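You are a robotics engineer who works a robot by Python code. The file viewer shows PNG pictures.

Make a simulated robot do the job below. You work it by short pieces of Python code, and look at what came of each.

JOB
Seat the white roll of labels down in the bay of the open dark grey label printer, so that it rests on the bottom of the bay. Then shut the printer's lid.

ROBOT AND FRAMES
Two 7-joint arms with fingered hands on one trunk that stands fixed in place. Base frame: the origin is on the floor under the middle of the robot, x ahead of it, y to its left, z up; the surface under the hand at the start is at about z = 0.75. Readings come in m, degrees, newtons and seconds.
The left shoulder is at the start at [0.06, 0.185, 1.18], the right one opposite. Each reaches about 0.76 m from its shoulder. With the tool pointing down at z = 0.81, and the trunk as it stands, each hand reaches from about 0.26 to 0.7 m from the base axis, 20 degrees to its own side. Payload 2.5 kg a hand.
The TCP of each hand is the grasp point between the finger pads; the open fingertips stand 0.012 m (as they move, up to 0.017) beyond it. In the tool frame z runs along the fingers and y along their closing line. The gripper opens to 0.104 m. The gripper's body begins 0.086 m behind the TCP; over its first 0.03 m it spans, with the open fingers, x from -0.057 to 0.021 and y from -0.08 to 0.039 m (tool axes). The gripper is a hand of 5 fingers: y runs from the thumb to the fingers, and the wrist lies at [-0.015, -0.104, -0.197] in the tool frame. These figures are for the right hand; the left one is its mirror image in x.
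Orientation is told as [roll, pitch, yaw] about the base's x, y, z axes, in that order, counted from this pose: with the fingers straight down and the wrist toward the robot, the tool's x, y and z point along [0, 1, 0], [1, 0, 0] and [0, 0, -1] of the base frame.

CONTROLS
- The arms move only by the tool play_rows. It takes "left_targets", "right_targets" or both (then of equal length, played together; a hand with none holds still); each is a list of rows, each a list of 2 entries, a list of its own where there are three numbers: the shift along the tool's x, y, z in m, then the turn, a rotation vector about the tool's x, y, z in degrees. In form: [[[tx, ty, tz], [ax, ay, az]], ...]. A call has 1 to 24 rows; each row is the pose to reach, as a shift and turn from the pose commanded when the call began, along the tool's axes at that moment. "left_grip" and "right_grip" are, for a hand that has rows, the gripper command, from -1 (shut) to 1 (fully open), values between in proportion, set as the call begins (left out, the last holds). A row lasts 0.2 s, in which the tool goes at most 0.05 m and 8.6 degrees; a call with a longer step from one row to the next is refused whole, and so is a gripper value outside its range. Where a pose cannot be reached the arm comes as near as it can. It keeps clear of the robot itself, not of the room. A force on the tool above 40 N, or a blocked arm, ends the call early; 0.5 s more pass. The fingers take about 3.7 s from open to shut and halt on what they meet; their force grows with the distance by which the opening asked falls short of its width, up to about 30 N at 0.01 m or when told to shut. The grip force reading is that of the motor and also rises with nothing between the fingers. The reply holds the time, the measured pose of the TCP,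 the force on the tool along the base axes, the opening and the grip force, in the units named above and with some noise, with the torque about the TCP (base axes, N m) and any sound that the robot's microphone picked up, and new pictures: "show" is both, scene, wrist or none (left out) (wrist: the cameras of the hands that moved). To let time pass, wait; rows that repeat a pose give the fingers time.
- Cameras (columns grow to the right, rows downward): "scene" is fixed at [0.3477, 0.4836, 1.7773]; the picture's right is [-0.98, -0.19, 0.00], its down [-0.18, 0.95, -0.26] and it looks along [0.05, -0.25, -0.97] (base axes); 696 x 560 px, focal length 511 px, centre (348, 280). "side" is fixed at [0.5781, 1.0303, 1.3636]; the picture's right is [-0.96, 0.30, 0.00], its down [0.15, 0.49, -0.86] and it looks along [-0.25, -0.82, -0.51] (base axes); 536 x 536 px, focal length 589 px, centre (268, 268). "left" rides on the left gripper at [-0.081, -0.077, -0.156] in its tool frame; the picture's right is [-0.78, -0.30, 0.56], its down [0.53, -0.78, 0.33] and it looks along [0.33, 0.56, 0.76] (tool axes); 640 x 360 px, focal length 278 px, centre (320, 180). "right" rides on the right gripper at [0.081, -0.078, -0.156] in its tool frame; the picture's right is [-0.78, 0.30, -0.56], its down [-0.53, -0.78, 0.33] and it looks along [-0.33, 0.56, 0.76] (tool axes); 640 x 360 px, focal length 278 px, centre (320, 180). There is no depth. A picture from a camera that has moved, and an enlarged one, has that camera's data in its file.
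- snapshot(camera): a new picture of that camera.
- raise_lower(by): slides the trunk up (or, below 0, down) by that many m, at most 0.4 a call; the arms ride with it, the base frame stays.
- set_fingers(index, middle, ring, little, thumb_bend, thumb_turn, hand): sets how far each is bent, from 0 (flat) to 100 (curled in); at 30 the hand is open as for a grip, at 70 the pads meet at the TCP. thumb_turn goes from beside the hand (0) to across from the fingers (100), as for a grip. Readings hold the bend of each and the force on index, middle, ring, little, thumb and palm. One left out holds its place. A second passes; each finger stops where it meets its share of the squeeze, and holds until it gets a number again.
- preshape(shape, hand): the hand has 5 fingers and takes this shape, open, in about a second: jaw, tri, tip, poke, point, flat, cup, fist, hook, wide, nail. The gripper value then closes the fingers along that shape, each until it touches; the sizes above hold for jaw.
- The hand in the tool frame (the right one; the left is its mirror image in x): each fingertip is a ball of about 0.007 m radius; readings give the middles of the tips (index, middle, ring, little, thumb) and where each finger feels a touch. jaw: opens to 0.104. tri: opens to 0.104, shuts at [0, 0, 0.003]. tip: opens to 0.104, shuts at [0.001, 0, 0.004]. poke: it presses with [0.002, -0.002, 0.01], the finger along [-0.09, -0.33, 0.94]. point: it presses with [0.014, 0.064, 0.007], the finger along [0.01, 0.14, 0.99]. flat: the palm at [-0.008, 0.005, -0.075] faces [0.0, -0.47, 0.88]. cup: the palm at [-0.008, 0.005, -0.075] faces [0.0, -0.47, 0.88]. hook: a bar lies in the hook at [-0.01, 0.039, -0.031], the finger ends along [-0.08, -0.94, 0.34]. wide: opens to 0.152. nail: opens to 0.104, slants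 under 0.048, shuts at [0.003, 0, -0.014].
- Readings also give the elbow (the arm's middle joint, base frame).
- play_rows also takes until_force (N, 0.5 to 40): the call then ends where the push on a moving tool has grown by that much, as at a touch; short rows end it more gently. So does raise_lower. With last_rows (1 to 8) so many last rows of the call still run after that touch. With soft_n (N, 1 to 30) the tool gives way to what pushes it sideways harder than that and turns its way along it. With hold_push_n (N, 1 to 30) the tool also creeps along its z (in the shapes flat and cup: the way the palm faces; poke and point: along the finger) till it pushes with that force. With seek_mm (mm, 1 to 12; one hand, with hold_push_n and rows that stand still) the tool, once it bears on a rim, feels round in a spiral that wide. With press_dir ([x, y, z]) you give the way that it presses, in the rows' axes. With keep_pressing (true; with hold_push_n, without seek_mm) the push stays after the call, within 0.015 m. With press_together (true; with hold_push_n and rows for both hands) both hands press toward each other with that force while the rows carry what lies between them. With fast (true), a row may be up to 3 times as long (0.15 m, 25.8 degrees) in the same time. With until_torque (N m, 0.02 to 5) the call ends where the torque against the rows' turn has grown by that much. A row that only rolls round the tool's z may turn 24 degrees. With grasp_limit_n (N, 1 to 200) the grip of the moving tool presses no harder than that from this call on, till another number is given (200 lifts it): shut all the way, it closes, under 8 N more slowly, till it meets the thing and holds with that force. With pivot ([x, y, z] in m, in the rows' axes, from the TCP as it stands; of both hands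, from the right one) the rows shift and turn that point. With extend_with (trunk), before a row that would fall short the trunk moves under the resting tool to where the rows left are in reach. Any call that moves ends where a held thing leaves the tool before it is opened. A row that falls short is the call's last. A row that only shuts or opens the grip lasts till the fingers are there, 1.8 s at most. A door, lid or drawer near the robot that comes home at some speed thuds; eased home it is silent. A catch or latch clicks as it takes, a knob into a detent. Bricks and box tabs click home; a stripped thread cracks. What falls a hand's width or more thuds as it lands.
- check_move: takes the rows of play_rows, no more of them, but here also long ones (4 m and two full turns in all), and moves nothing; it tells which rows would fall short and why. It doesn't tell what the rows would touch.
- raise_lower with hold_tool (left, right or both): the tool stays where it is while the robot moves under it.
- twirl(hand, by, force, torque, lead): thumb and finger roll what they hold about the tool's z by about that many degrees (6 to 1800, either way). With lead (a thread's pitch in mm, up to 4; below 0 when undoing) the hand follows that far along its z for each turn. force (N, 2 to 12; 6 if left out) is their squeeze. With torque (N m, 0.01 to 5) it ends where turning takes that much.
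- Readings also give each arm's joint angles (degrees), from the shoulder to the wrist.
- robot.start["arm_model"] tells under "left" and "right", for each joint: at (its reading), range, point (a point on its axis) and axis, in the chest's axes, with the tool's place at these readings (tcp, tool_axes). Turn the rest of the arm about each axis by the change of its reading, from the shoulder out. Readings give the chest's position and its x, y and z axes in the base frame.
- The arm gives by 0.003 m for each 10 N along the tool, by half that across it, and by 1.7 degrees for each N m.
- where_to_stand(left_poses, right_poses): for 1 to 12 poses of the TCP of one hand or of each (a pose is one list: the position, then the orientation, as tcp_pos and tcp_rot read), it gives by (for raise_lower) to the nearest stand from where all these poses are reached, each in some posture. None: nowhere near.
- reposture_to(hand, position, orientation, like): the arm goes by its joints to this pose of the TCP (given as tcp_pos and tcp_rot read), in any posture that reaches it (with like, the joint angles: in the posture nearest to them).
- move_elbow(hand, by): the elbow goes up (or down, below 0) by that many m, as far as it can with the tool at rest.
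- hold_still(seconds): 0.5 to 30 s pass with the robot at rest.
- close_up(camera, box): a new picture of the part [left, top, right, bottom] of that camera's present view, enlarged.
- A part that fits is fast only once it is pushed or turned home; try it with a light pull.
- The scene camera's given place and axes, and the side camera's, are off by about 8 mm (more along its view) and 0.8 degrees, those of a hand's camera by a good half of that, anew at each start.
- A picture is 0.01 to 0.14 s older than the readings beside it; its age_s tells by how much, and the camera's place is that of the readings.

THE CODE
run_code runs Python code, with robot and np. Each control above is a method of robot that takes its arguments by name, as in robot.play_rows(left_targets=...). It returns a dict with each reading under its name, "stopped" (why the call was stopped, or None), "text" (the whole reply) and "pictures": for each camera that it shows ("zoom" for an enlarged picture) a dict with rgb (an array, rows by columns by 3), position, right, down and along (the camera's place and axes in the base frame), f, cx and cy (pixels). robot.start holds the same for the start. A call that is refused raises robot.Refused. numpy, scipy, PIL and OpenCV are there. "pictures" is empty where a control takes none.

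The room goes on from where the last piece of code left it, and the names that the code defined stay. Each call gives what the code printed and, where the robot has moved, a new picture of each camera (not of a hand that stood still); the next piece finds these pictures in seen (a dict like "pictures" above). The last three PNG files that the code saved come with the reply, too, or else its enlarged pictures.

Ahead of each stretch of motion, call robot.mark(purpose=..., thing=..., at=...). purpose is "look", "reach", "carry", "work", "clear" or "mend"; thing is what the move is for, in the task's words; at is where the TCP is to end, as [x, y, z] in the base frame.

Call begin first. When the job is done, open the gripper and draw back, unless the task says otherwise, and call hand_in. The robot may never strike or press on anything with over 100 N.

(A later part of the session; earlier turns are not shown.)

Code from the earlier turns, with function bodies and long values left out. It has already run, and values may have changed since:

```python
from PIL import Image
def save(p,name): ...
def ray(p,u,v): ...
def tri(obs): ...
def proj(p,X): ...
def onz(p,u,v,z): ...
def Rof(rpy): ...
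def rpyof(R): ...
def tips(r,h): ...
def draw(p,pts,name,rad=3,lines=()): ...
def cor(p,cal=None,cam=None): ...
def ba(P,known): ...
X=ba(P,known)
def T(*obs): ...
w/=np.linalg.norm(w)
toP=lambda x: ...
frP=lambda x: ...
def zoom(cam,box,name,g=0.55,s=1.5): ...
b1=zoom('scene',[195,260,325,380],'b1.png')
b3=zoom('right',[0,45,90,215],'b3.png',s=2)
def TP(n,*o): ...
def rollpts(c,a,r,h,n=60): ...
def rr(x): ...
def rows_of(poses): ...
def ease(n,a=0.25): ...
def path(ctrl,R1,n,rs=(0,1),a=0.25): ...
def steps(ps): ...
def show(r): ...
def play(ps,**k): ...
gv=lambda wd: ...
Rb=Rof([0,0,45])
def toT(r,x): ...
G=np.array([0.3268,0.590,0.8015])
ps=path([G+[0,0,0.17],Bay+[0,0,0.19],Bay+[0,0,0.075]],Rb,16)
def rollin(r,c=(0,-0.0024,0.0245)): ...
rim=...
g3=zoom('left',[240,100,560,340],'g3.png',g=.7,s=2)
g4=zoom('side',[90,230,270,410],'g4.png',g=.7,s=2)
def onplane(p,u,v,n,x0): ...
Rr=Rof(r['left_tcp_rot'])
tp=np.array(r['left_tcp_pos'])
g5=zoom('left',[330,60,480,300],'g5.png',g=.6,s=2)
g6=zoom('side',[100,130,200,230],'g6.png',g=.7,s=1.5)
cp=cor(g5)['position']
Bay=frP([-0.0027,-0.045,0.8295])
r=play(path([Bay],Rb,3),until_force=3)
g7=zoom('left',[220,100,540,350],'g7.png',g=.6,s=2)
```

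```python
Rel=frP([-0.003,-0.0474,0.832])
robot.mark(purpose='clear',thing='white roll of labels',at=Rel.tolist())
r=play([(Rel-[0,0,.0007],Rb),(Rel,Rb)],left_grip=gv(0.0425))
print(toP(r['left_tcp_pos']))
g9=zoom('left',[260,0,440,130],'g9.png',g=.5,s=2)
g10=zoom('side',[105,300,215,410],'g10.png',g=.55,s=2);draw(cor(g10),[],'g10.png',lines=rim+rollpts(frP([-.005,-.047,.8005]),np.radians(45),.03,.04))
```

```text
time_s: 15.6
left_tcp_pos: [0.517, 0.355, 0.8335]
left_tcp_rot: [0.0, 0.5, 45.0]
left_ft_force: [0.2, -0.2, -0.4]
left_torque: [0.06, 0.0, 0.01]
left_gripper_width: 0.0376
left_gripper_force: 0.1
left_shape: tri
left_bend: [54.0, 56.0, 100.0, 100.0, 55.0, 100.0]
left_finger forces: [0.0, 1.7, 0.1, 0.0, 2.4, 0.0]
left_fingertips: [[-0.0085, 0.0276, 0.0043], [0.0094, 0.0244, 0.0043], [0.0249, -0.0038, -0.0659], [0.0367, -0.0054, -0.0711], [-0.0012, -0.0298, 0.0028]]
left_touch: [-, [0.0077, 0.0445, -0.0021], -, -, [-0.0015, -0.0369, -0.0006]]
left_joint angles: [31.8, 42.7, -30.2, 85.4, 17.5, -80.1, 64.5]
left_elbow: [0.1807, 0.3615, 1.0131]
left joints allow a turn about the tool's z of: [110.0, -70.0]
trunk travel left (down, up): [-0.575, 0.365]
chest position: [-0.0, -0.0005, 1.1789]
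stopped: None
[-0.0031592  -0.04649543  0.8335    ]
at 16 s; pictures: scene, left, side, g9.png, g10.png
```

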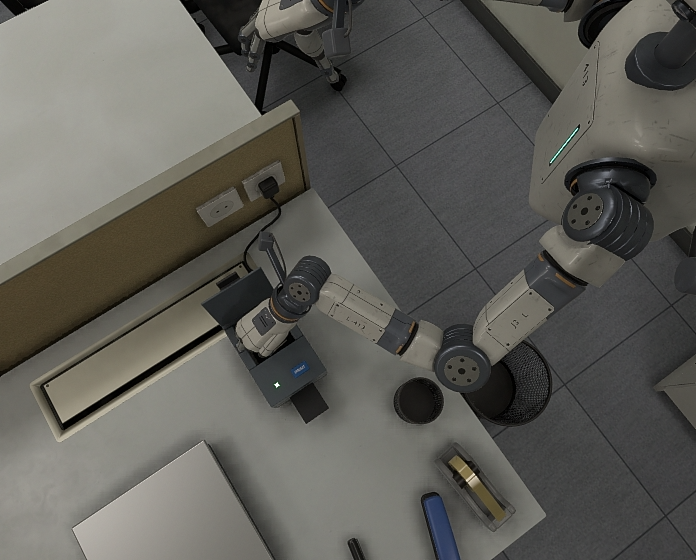

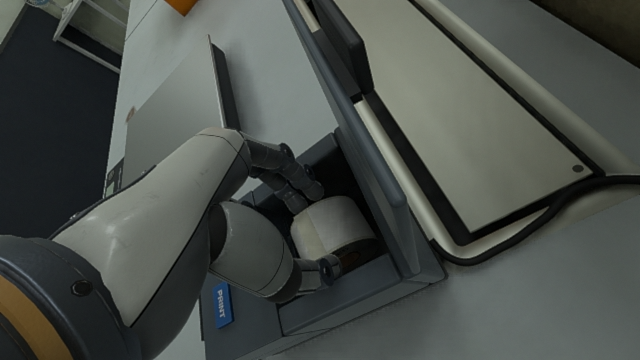

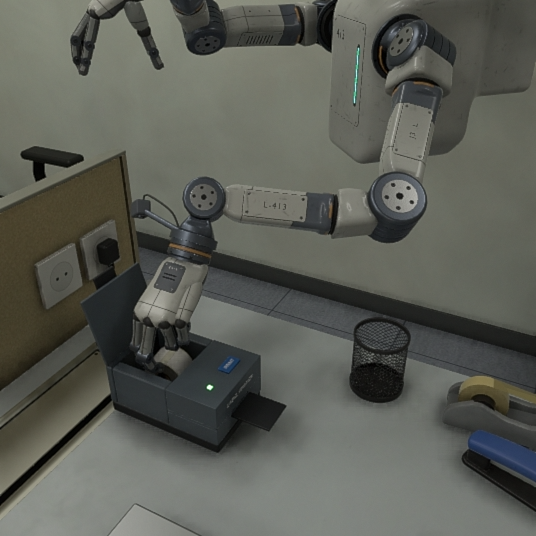

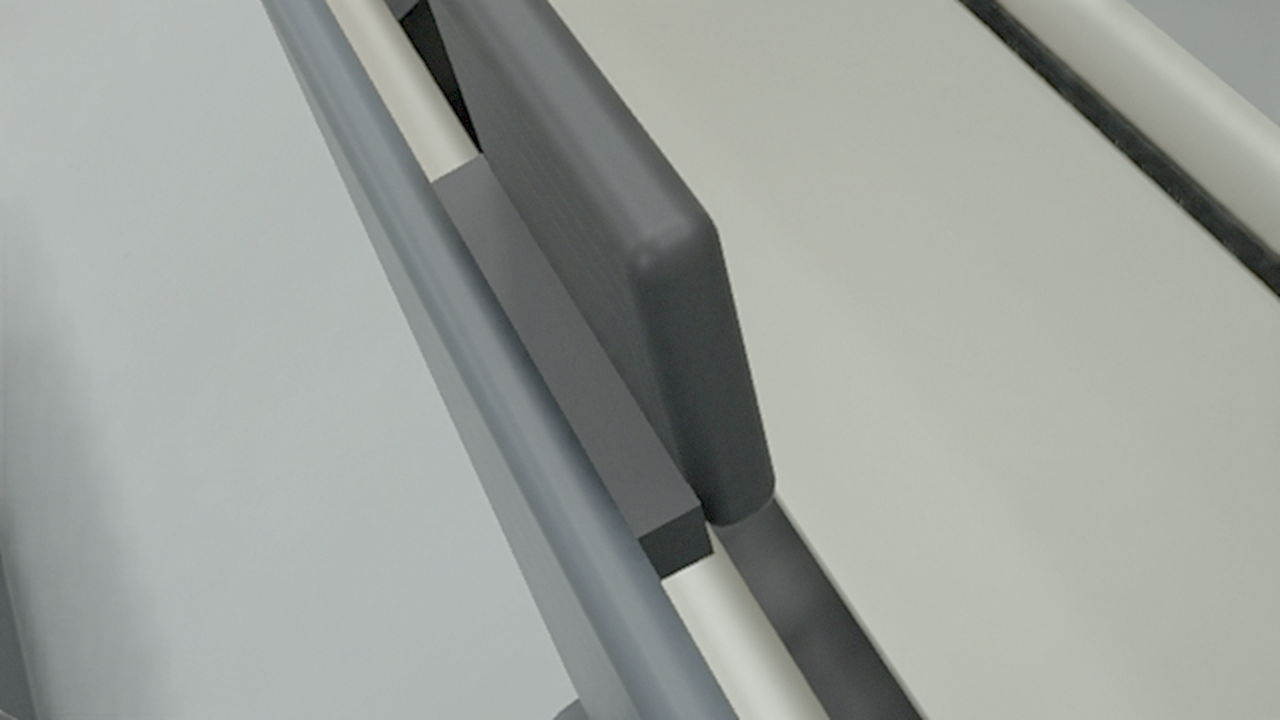

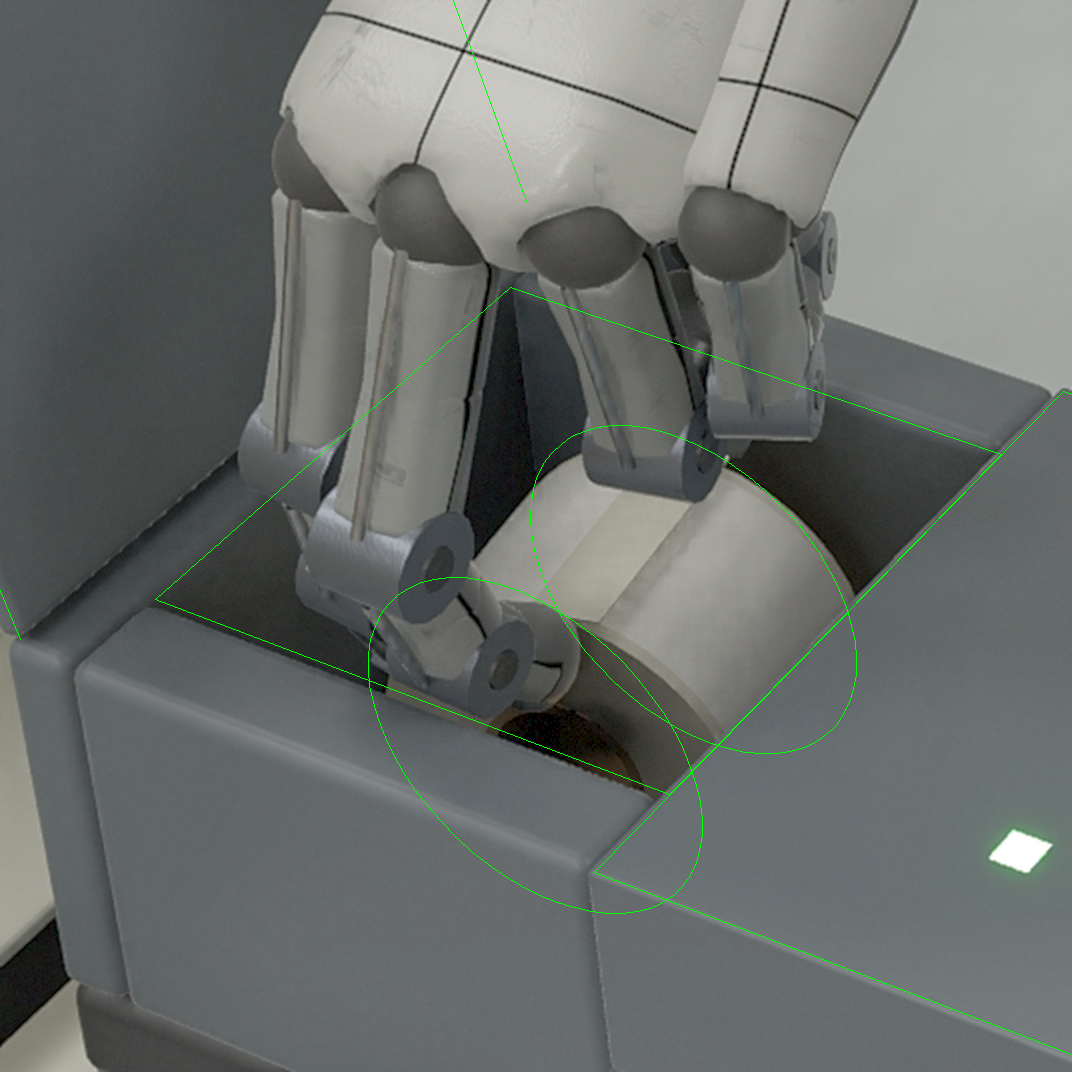

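```python
for n,(u,v) in dict(tipin=(626,258),tipout=(717,220),rootin=(710,530),rootout=(777,497),ris1=(700,503),ris2=(713,552)).items():
    print(n,np.round(toP(onplane(g9,u,v,w,frP([-.02,0,0]))),4))
for n,(u,v) in dict(tipin=(695,290),tipout=(722,276),rootin=(701,347),rootout=(724,338)).items():
    print(n,np.round(toP(onplane(g5,u,v,w,frP([-.02,0,0]))),4))
for n,(u,v) in dict(lidtopin=(783,590),lidtopout=(812,578),lidbotin=(760,688),lidbotout=(779,676)).items():
    print(n,np.round(toP(onplane(g5,u,v,w,frP([-.0594,0,0]))),4))
TP('tip',(g9,672,240),(g5,708,283),(b1,351,84),(b3,219,277));
TP('root',(g9,744,514),(g5,712,342),(b3,207,306));
TP('lid top',(g5,797,584),(g7,665,280),(b1,523,51),(b3,192,436));
TP('lid bottom',(g5,769,682),(g7,738,500));
print(toP(cor(g9)['position']))
```

```text
tipin [-0.02   -0.1328  0.9424]
tipout [-0.02   -0.1372  0.9407]
rootin [-0.02   -0.1281  0.9239]
rootout [-0.02   -0.1322  0.9227]
ris1 [-0.02   -0.1286  0.9262]
ris2 [-0.02   -0.1275  0.9223]
tipin [-0.02   -0.1334  0.9423]
tipout [-0.02   -0.1375  0.9416]
rootin [-0.02   -0.129   0.9244]
rootout [-0.02   -0.1328  0.9228]
lidtopin [-0.0594 -0.1207  0.9279]
lidtopout [-0.0594 -0.1247  0.9268]
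lidbotin [-0.0594 -0.0925  0.8207]
lidbotout [-0.0594 -0.0992  0.8286]
tip [-0.0195 -0.1366  0.9413] [0.569  0.2797 0.9413] [0.0016 0.0012 0.0016 0.0014]
root [-0.0182 -0.1314  0.9214] [0.5664 0.2843 0.9214] [0.0013 0.0009 0.002 ]
lid top [-0.0599 -0.1241  0.9317] [0.5317 0.26   0.9317] [0.0011 0.0017 0.0017 0.0019]
lid bottom [-0.061  -0.0988  0.8425] [0.513  0.2771 0.8425] [0.0001 0.0001]
[-0.08656048 -0.13273464  0.99284022]
at 16 s; pictures: none, as the robot has not moved
```

```python
H=np.array([-0.0995,0.834])
def lidpt(th,a=0.107,n=0.0085,wv=0.0):
    t=np.radians(th);q=H+a*np.array([np.cos(t),np.sin(t)])+n*np.array([-np.sin(t),np.cos(t)])
    return frP([wv,q[0],q[1]])
Tab=lidpt(105)+[0,0,0.0035]
print(toP(Tab))
ps=path([frP([-.003,-.047,.93]),frP([0,-.07,.99]),frP([0,-.1354,.967])],Rb,9)
print(np.round([toP(p) for p,_ in ps],3),steps(ps))
robot.mark(purpose='reach',thing="printer's lid",at=Tab.tolist())
r=play(ps)
assert not r['stopped']
r=robot.preshape(shape='tip',hand='left');show(r)
```

```text
[-2.20045453e-17 -1.35404007e-01  9.38654102e-01]
[[-0.003 -0.047  0.838]
 [-0.003 -0.048  0.858]
 [-0.003 -0.05   0.886]
 [-0.002 -0.055  0.915]
 [-0.002 -0.065  0.942]
 [-0.001 -0.083  0.964]
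 [-0.    -0.11   0.972]
 [-0.    -0.129  0.969]
 [ 0.    -0.135  0.967]] (np.float64(0.02883070053507531), np.float64(5.4295464646609885e-15))
time_s: 18.1
left_tcp_pos: [0.5819, 0.2953, 0.9679]
left_tcp_rot: [0.0, 0.3, 45.0]
left_ft_force: [-0.4, 1.3, 0.3]
left_torque: [0.02, 0.03, 0.0]
left_gripper_width: 0.042
left_gripper_force: 0.1
left_shape: tri
left_bend: [53.0, 53.0, 95.0, 96.0, 54.0, 100.0]
left_finger forces: [0.0, 0.1, 0.0, 0.0, 0.0, 0.0]
left_fingertips: [[-0.0094, 0.0272, 0.0042], [0.0095, 0.029, 0.004], [0.0253, -0.0067, -0.0549], [0.0352, -0.0075, -0.0616], [0.0008, -0.0303, 0.0027]]
left_joint angles: [57.6, 30.3, -33.7, 76.7, 16.2, -98.2, 57.7]
left_elbow: [0.2697, 0.3094, 1.0634]
left joints allow a turn about the tool's z of: [100.0, -50.0]
trunk travel left (down, up): [-0.575, 0.365]
chest position: [0.0001, -0.0005, 1.1789]
stopped: None
time_s: 19.0
left_tcp_pos: [0.5818, 0.2954, 0.9677]
left_tcp_rot: [0.0, 0.3, 45.0]
left_ft_force: [0.3, -0.2, -0.6]
left_torque: [-0.03, 0.0, 0.0]
left_gripper_width: 0.0985
left_gripper_force: 0.0
left_shape: tip
left_bend: [31.0, 91.0, 95.0, 96.0, 34.0, 98.0]
left_finger forces: [0.0, 0.0, 0.0, 0.0, 0.0, 0.0]
left_fingertips: [[-0.0001, 0.0583, 0.0029], [0.0087, -0.0028, -0.0444], [0.0253, -0.0067, -0.0549], [0.0352, -0.0075, -0.0616], [-0.0005, -0.058, 0.0016]]
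left_joint angles: [57.5, 30.3, -33.7, 76.8, 16.2, -98.2, 57.7]
left_elbow: [0.2709, 0.3101, 1.0645]
trunk travel left (down, up): [-0.575, 0.365]
chest position: [0.0001, -0.0005, 1.1789]
stopped: None
at 19 s; pictures: scene, left, side
```

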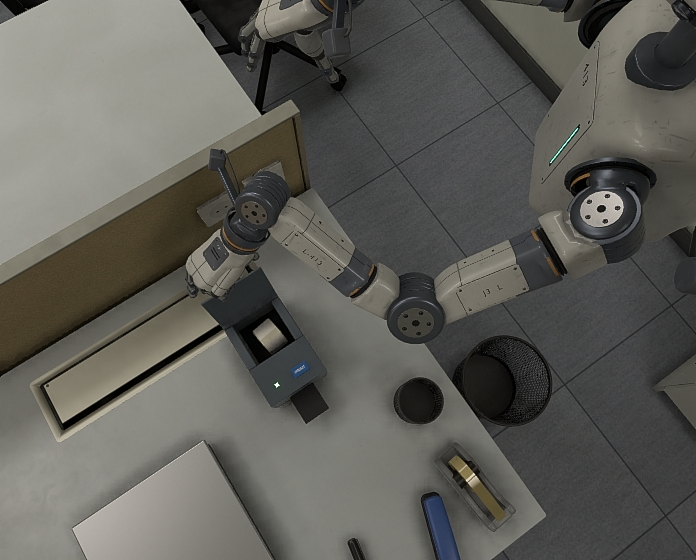

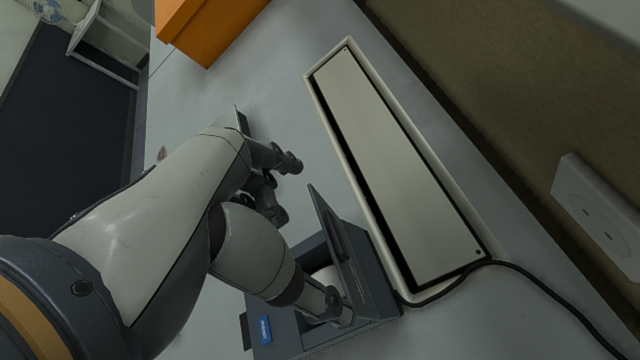

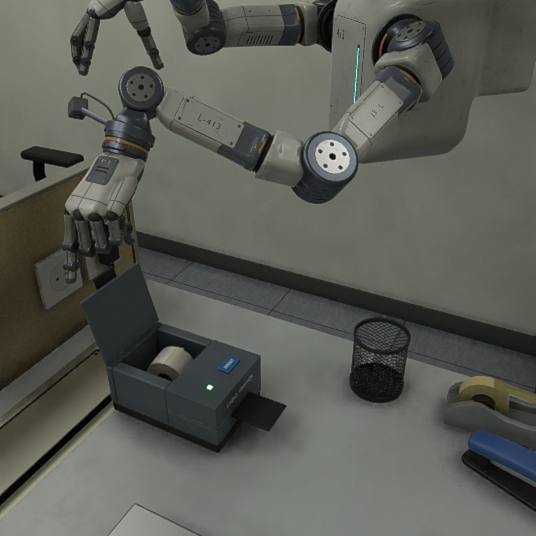

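```python
k1=zoom('scene',[225,295,315,375],'k1.png',g=.6,s=1.3)
k2=zoom('side',[125,315,215,405],'k2.png',g=.6,s=1.5)
k3=zoom('right',[0,40,130,190],'k3.png',g=.6,s=2);
tabL=[[lidpt(105,a,n,wv) for a,n in[(.094,.006),(.114,.006),(.114,.010),(.094,.010),(.094,.006)]] for wv in(-.02,.02)]
draw(cor(k3),tips(r,'left'),'k3.png',lines=tabL)
```

```text
at 19 s; pictures: k1.png, k2.png, k3.png
```

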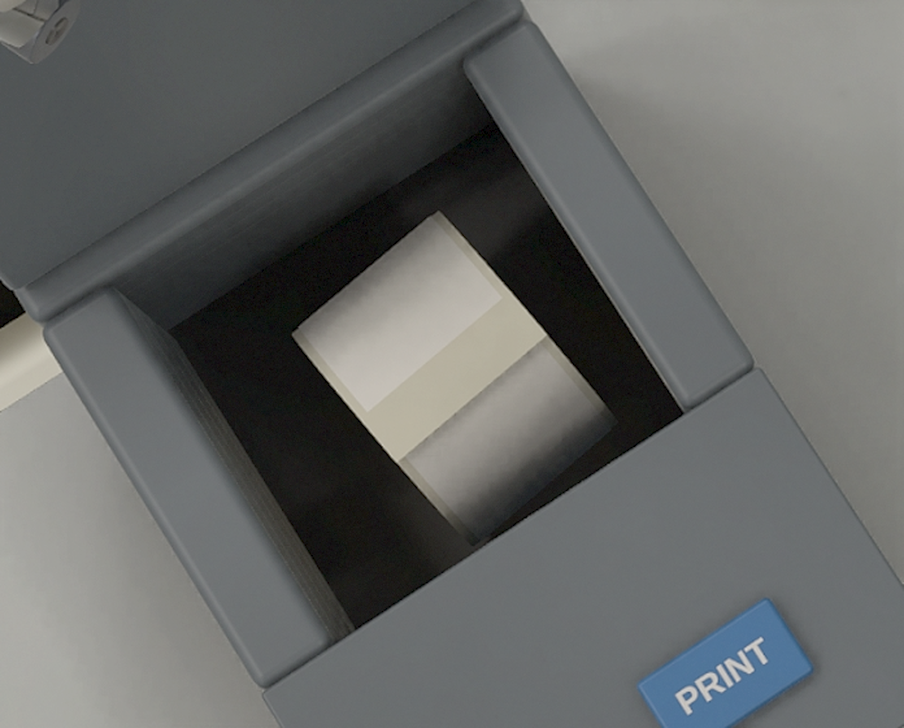

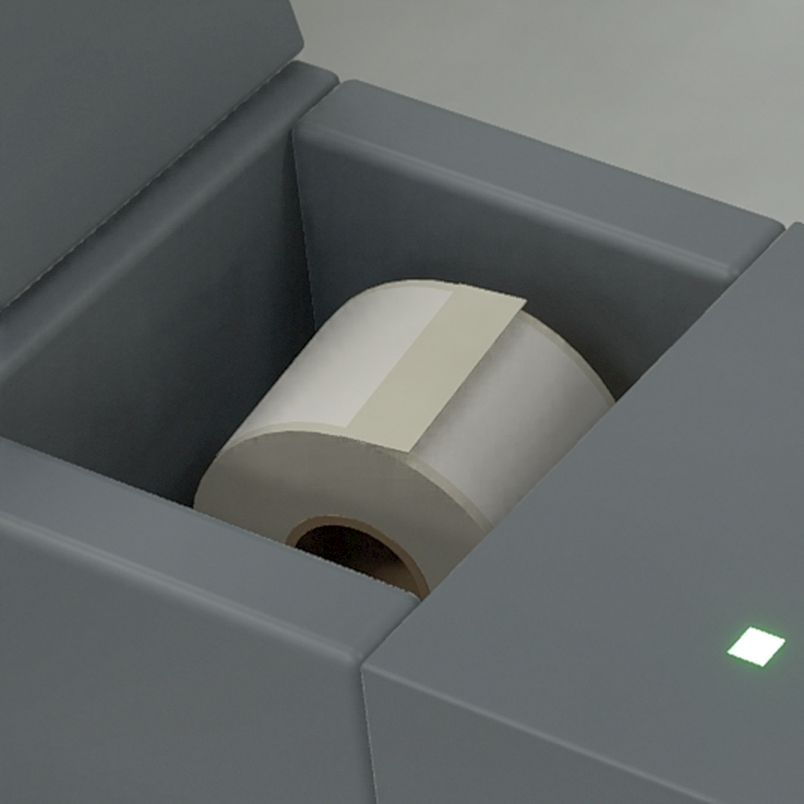

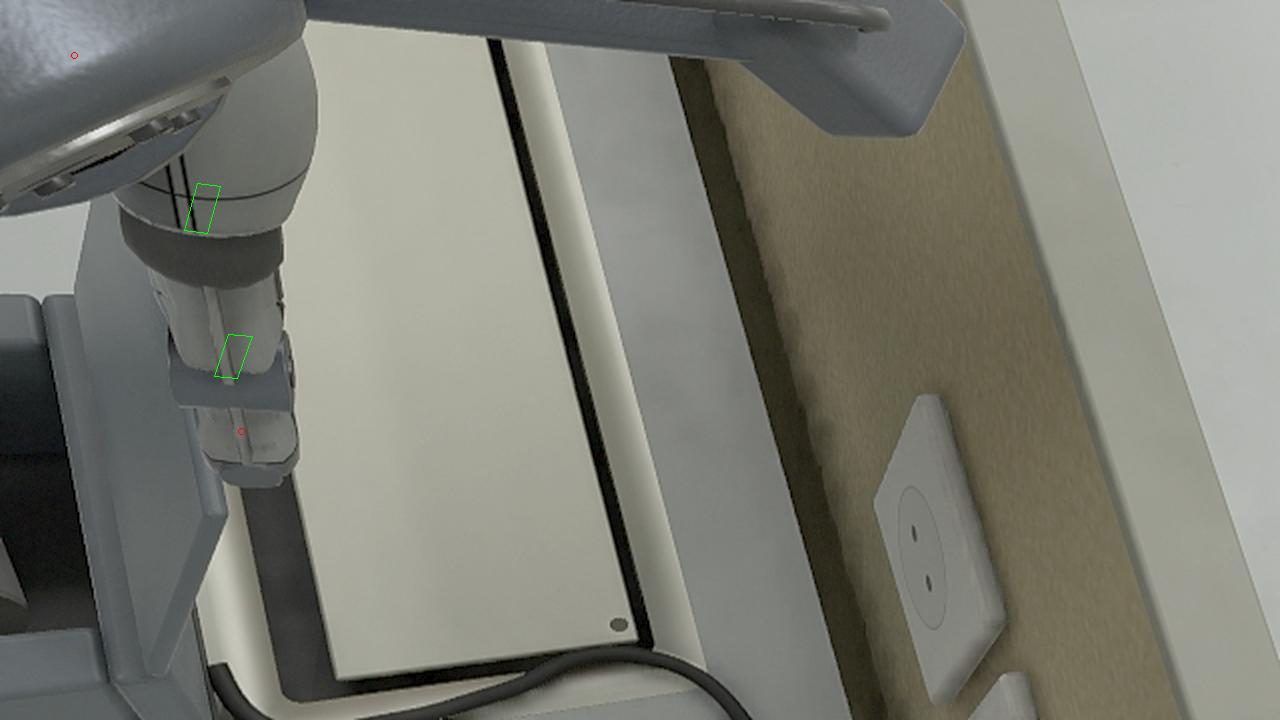

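```python
TP('tail1',(k1,547,338),(k2,526,300));TP('tail2',(k1,398,462),(k2,410,452))
draw(cor(b3),[],'a.png',lines=tabL)
k4=zoom('left',[260,140,400,340],'k4.png',g=.55,s=2);draw(cor(k4),tips(r,'left'),'k4.png',lines=tabL+rim)
k5=zoom('side',[50,215,150,315],'k5.png',g=.55,s=1.7);draw(cor(k5),tips(r,'left'),'k5.png',lines=tabL)
print(toP(r['left_tcp_pos']))
```

```text
tail1 [-0.0262 -0.0307  0.8284] [0.4896 0.3499 0.8284] [0.0003 0.0003]
tail2 [ 0.0129 -0.0259  0.8277] [0.5138 0.3809 0.8277] [0.0001 0.0001]
[ 5.98239338e-04 -1.34456112e-01  9.67700000e-01]
at 19 s; pictures: a.png, k4.png, k5.png
```

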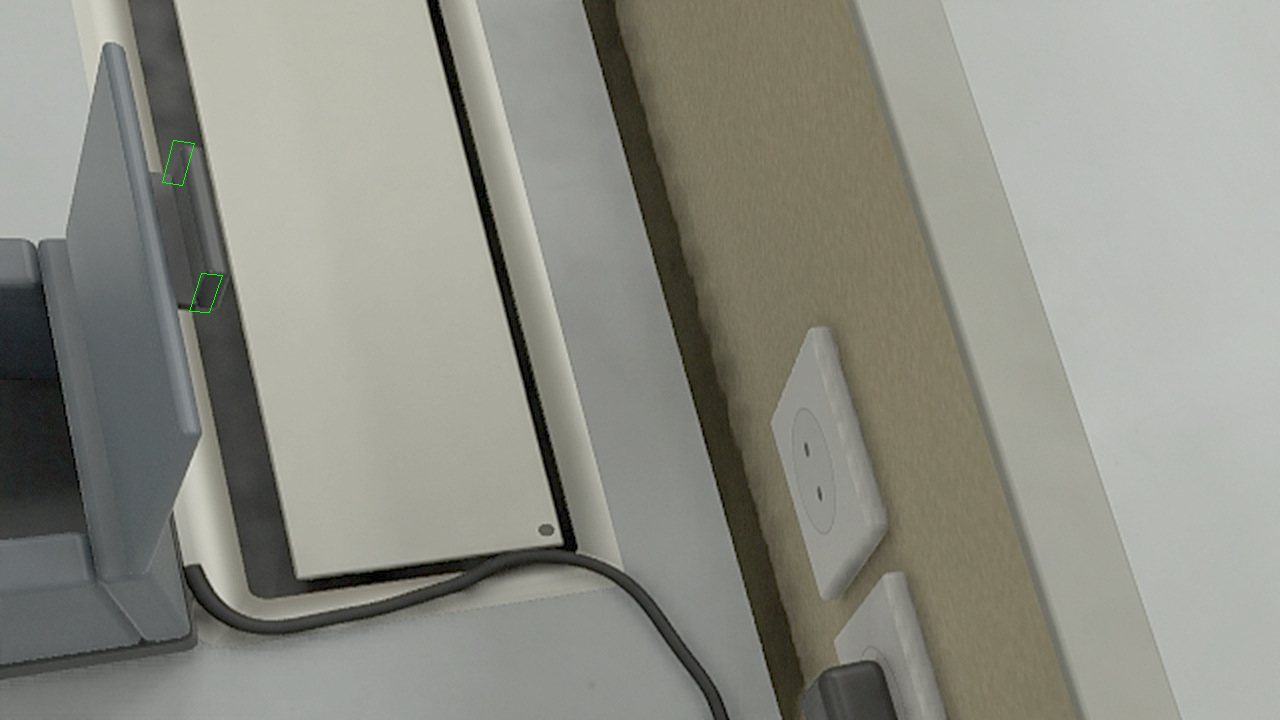

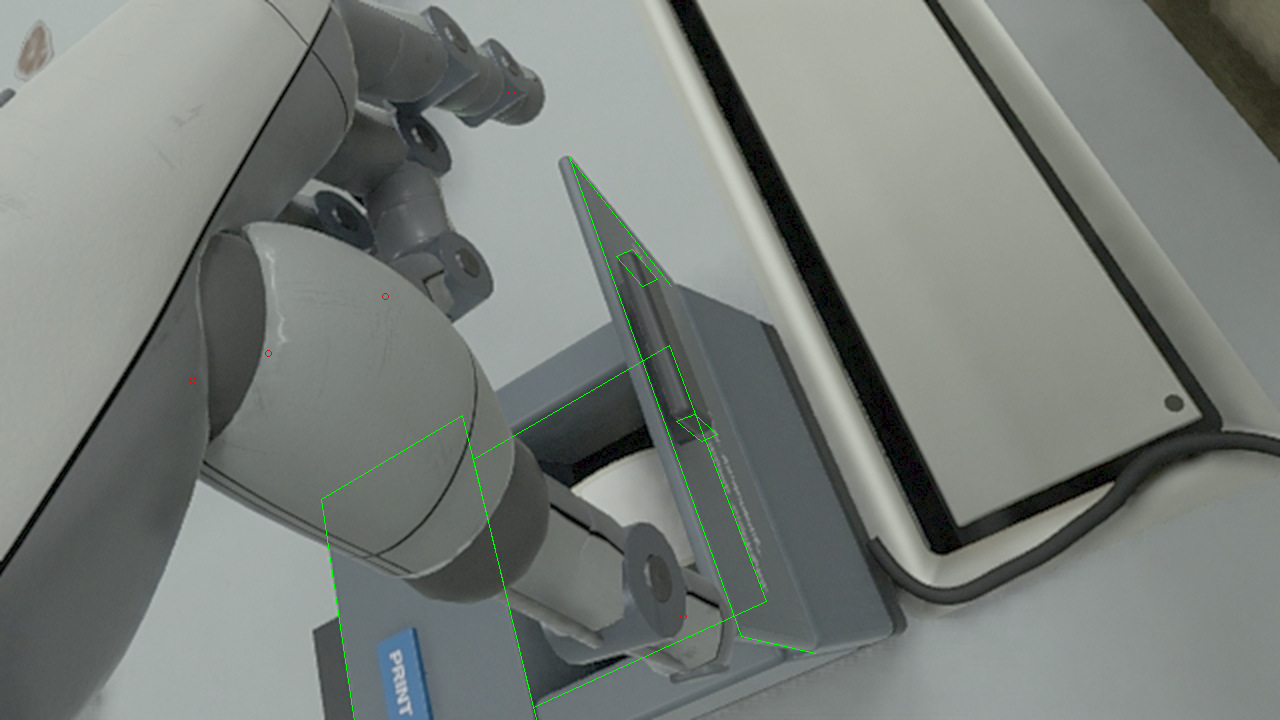

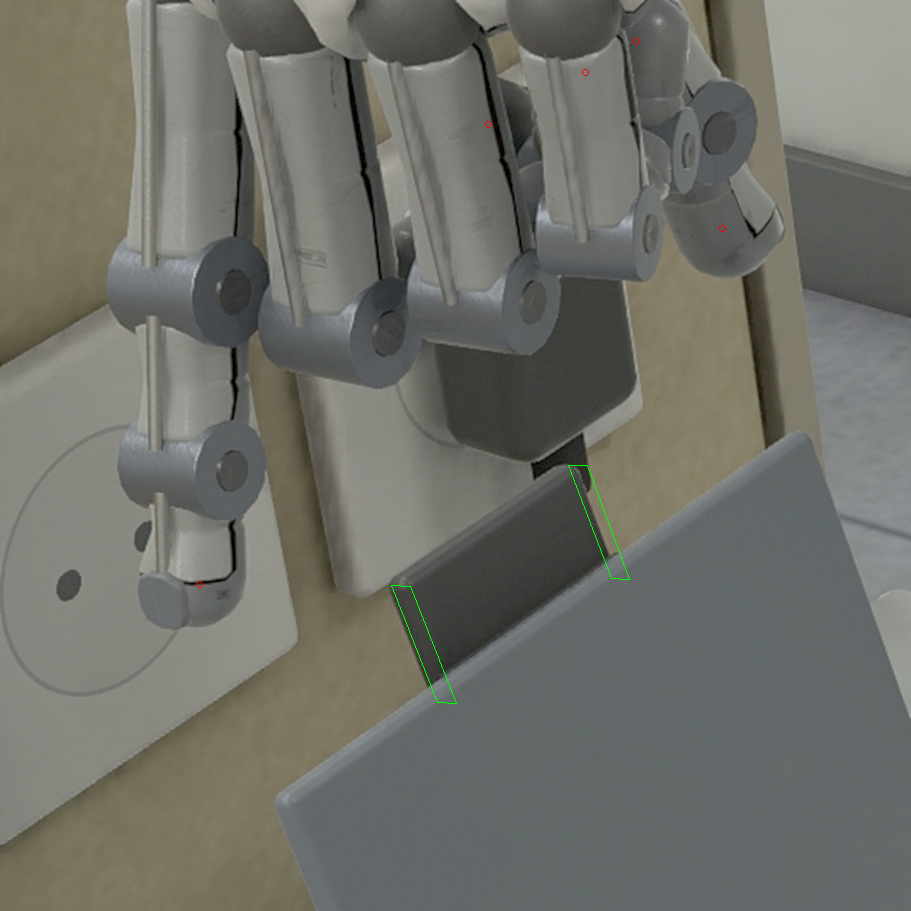

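```python
Tab=frP([0.0,-0.1357,0.9385])
robot.mark(purpose='reach',thing="printer's lid",at=Tab.tolist())
r=play(path([Tab],Rb,7),left_grip=gv(0.047))
print(toP(r['left_tcp_pos']),np.round([toP(t) for t in tips(r,'left')[[0,4]]],4))
k4=zoom('left',[270,160,390,320],'k4.png',g=.55,s=2);draw(cor(k4),tips(r,'left'),'k4.png',lines=tabL)
k5=zoom('side',[55,230,145,320],'k5.png',g=.55,s=1.7);draw(cor(k5),tips(r,'left'),'k5.png',lines=tabL)
```

```text
time_s: 20.7
left_tcp_pos: [0.5808, 0.2952, 0.9395]
left_tcp_rot: [0.0, 0.3, 45.0]
left_ft_force: [-0.3, -0.2, -0.4]
left_torque: [0.04, -0.01, -0.03]
left_gripper_width: 0.0469
left_gripper_force: 0.0
left_shape: tip
left_bend: [52.0, 93.0, 95.0, 96.0, 52.0, 100.0]
left_finger forces: [0.1, 0.0, 0.1, 0.1, 0.0, 0.1]
left_fingertips: [[0.0001, 0.0306, 0.0035], [0.009, -0.0037, -0.0468], [0.0253, -0.0067, -0.0549], [0.0352, -0.0075, -0.0616], [-0.0001, -0.0314, 0.0028]]
left_joint angles: [54.1, 30.2, -34.0, 76.1, 15.1, -94.6, 59.1]
left_elbow: [0.2609, 0.3131, 1.0523]
left joints allow a turn about the tool's z of: [100.0, -50.0]
trunk travel left (down, up): [-0.575, 0.365]
chest position: [0.0001, -0.0005, 1.1789]
stopped: None
[-2.50806047e-04 -1.33891203e-01  9.39500000e-01] [[ 0.0303 -0.1338  0.9358]
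 [-0.0317 -0.134   0.9369]]
at 21 s; pictures: scene, left, side, k4.png, k5.png
```

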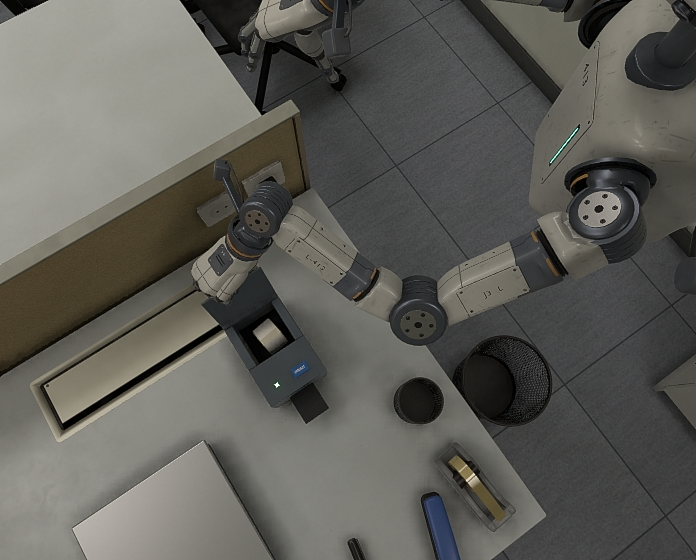

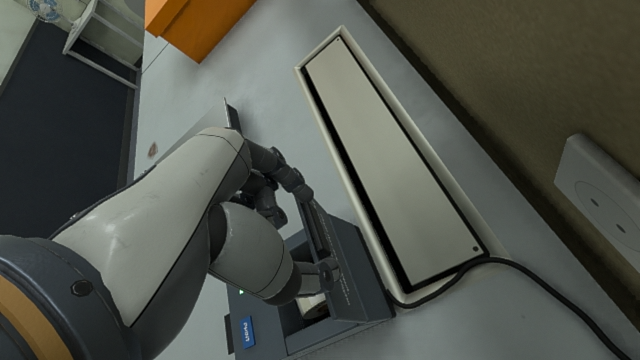

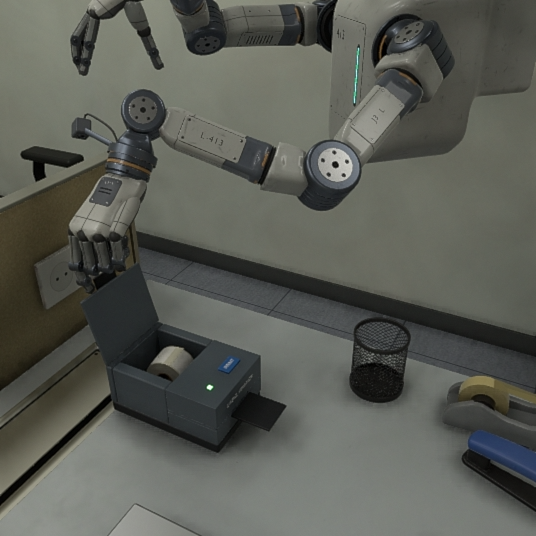

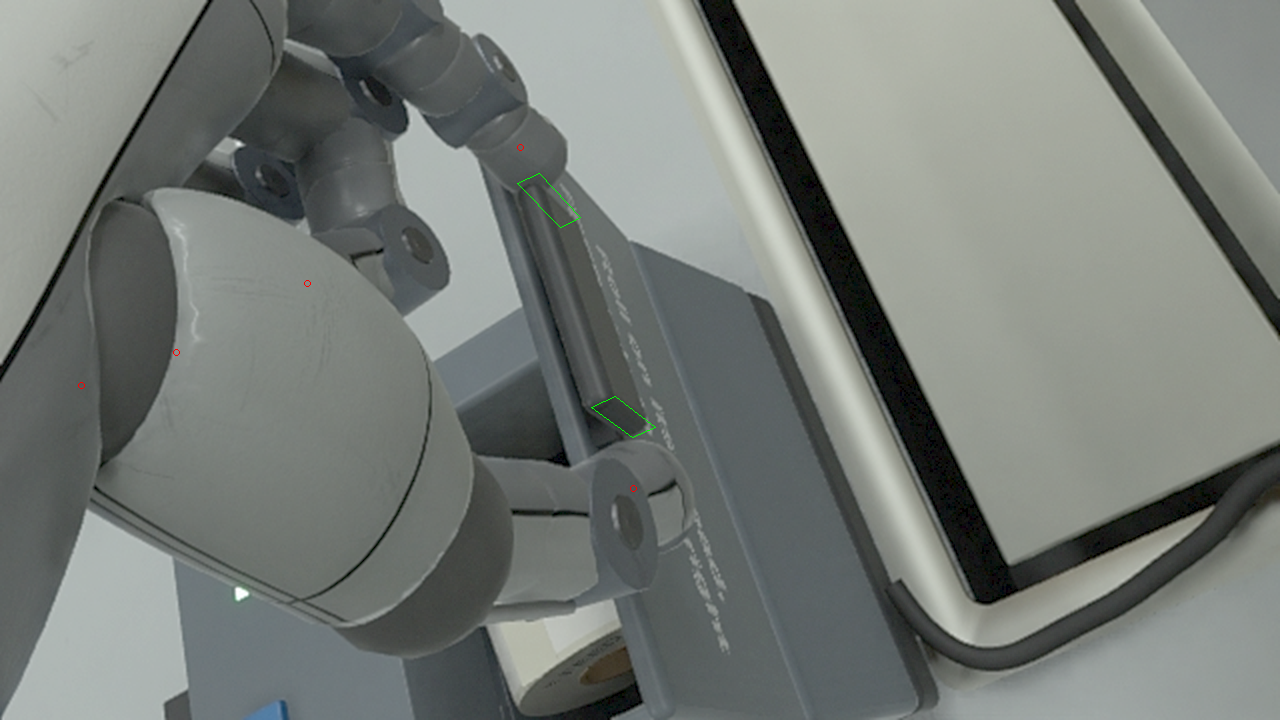

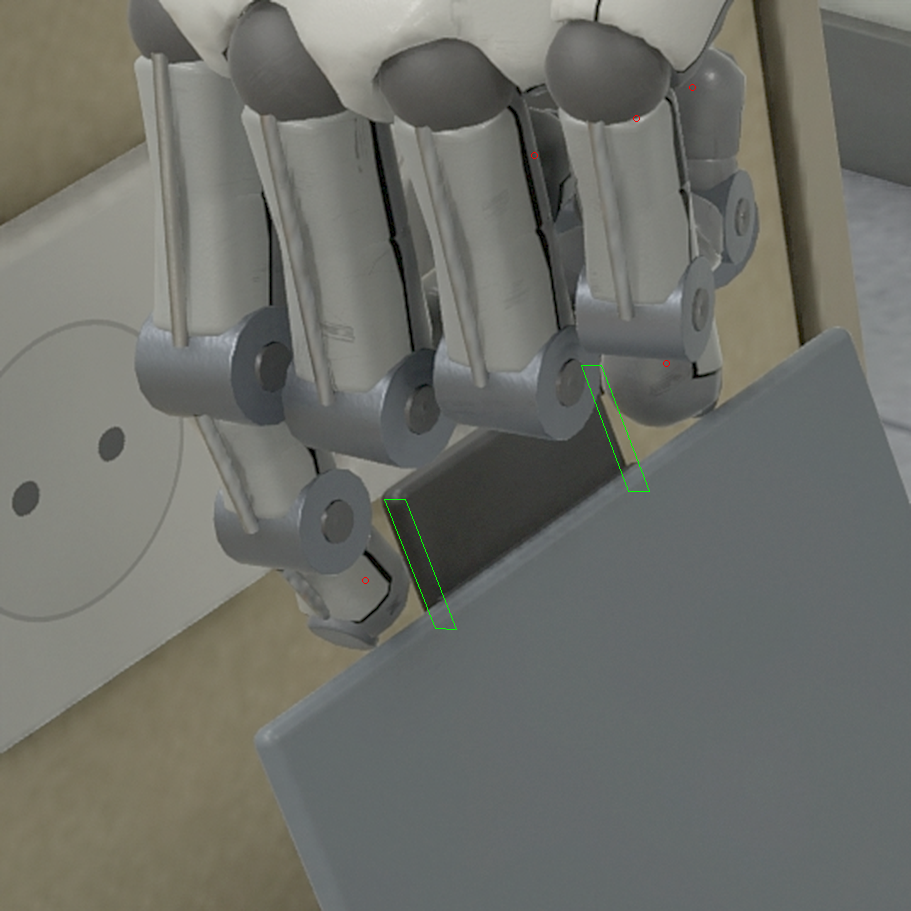

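```python
import cv2
k6=zoom('left',[315,200,365,325],'k6.png',g=.6,s=2)
def rect(p,th,n=0.002):
    ws=np.linspace(.062,-.062,1240);As=np.linspace(0,.1,500)
    t=np.radians(th)
    W,A=np.meshgrid(ws,As)
    Q=np.stack([W,H[0]+A*np.cos(t)-n*np.sin(t),H[1]+A*np.sin(t)+n*np.cos(t)],-1)
    uv=proj(cor(p),frP(Q)).astype(np.float32)
    return cv2.remap(np.asarray(p['rgb']),uv[...,0],uv[...,1],cv2.INTER_CUBIC)
Image.fromarray(rect(k6,105)).save('rect.png')
k7=zoom('left',[315,205,355,265],'k7.png',g=.6,s=2);k8=zoom('left',[325,260,365,320],'k7.png',g=.6,s=2)
Image.fromarray(np.vstack([rect(k7,105),rect(k8,105)])).save('rect2.png')
```

```text
at 21 s; pictures: rect.png, k7.png, rect2.png
```

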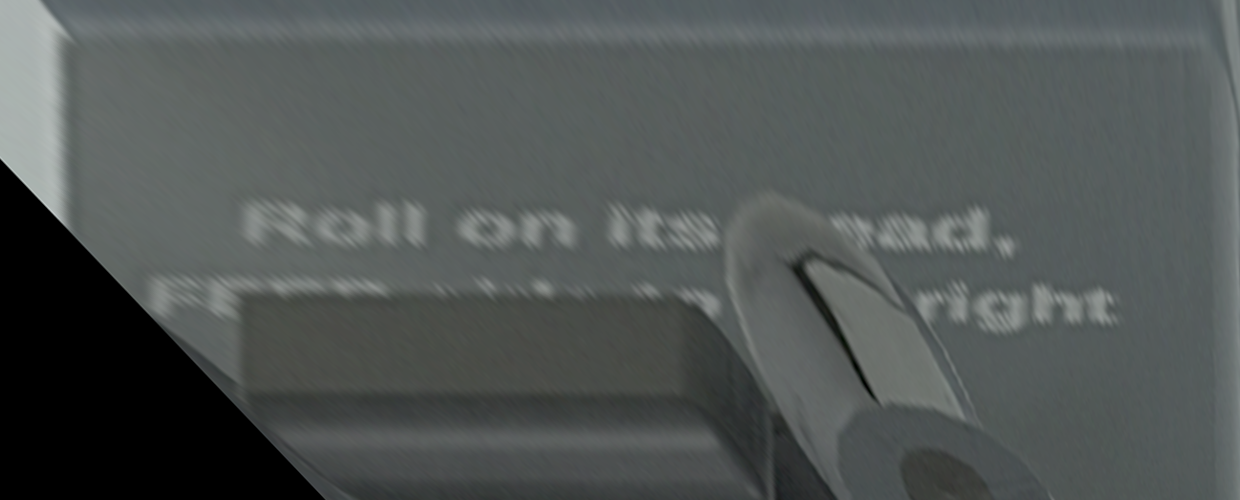

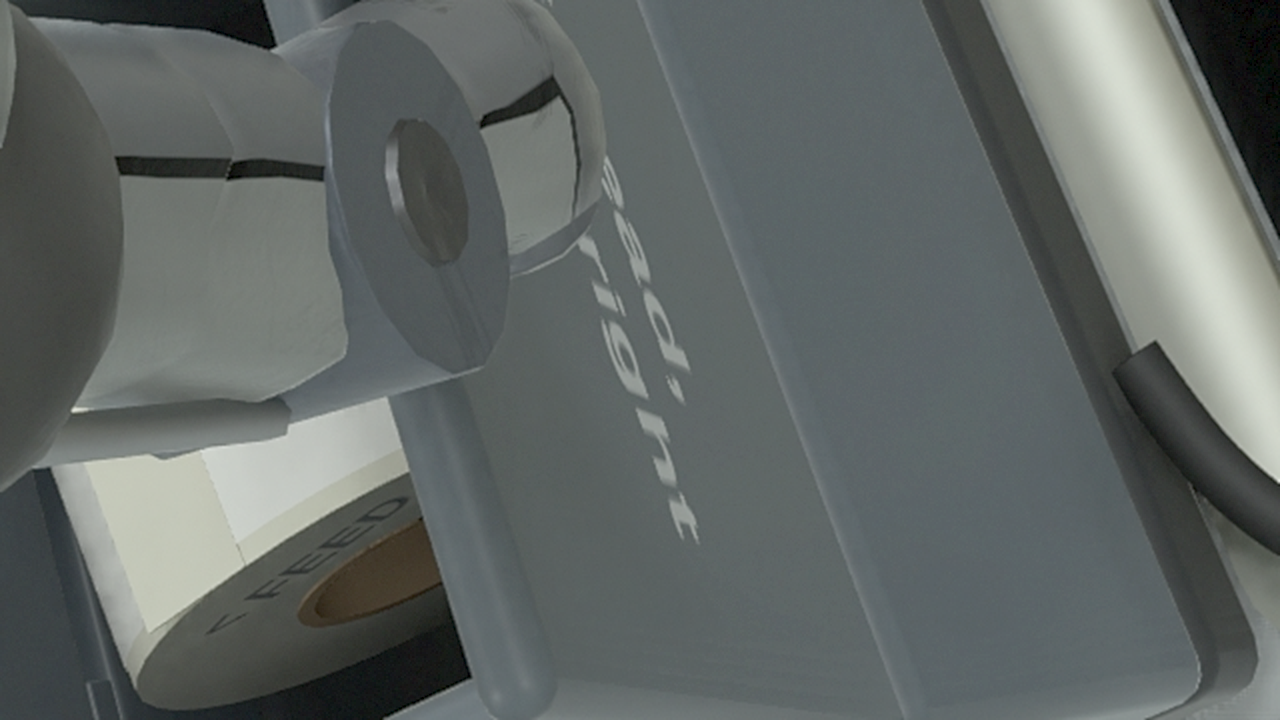

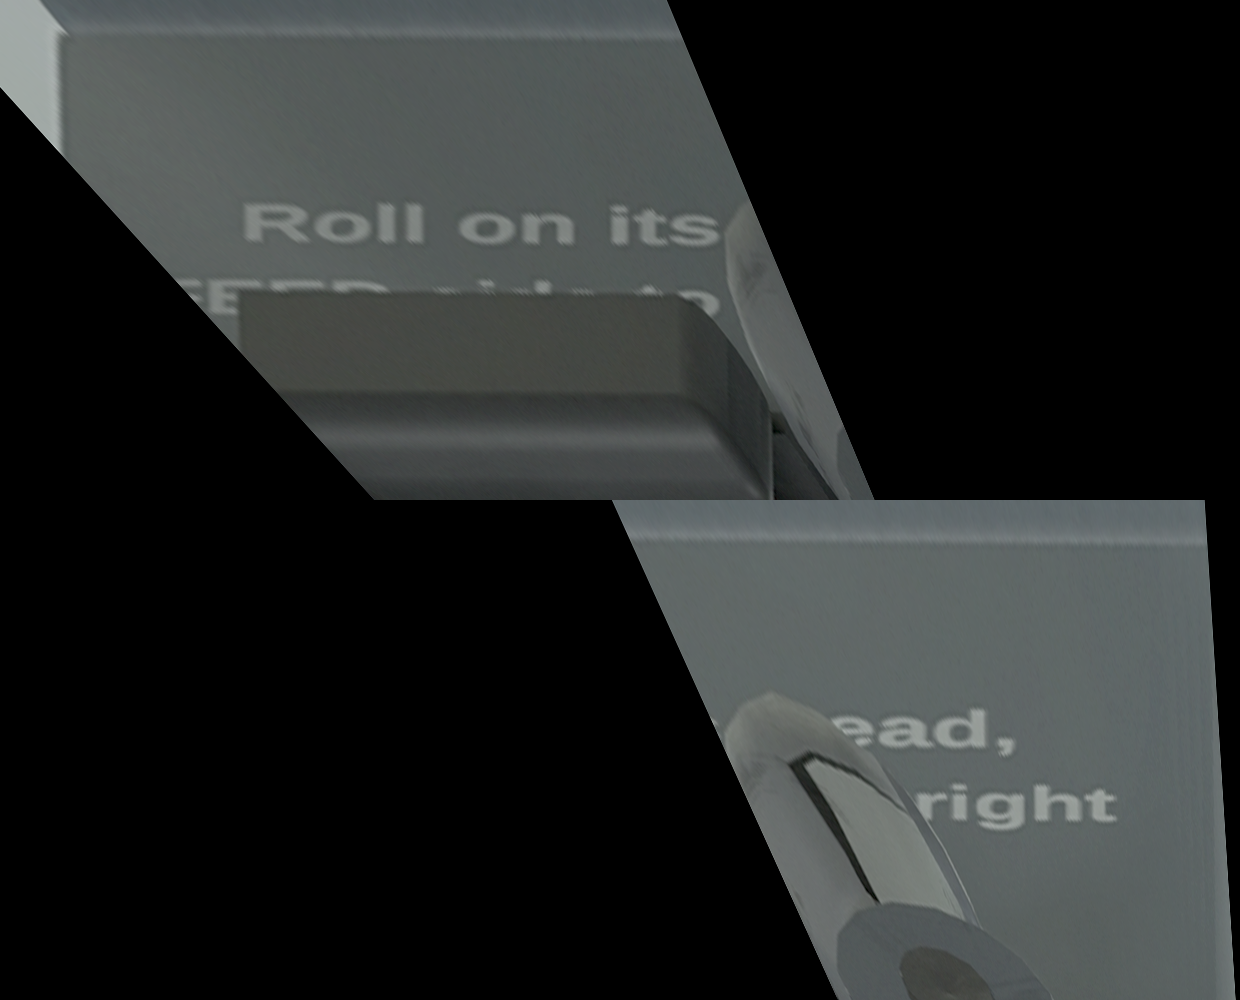

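```python
r=play([(Tab,Rb)],left_grip=-1,grasp_limit_n=4)
print(toP(r['left_tcp_pos']),np.round([toP(t) for t in tips(r,'left')[[0,4]]],4))
k4=zoom('left',[270,160,390,320],'k4.png',g=.55,s=2);draw(cor(k4),tips(r,'left'),'k4.png',lines=tabL)
```

```text
time_s: 22.0
left_tcp_pos: [0.5809, 0.2952, 0.9396]
left_tcp_rot: [0.0, 0.3, 45.0]
left_ft_force: [0.9, 1.4, 0.4]
left_mean force: [0.14, -0.09, 0.23]
left_torque: [0.01, -0.01, 0.01]
left_gripper_width: 0.0357
left_gripper_force: 4.1
left_shape: tip
left_bend: [55.0, 96.0, 98.0, 99.0, 56.0, 100.0]
left_finger forces: [3.8, 0.0, 0.0, 0.0, 3.5, 0.0]
left_fingertips: [[0.0, 0.0245, 0.0043], [0.009, -0.0036, -0.0522], [0.0245, -0.0072, -0.0606], [0.0356, -0.0079, -0.066], [0.0001, -0.026, 0.0033]]
left_touch: [[0.0001, 0.0199, 0.0038], -, -, -, [0.0, -0.0202, 0.0028]]
left_joint angles: [54.2, 30.2, -34.0, 76.1, 15.1, -94.6, 59.1]
left_elbow: [0.2634, 0.3119, 1.0506]
left joints allow a turn about the tool's z of: [100.0, -50.0]
trunk travel left (down, up): [-0.575, 0.365]
chest position: [0.0001, -0.0005, 1.1789]
stopped: None
[-1.80030698e-04 -1.33961849e-01  9.39600000e-01] [[ 0.0243 -0.1339  0.9352]
 [-0.0262 -0.1339  0.9364]]
at 22 s; pictures: scene, left, side, k4.png
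```

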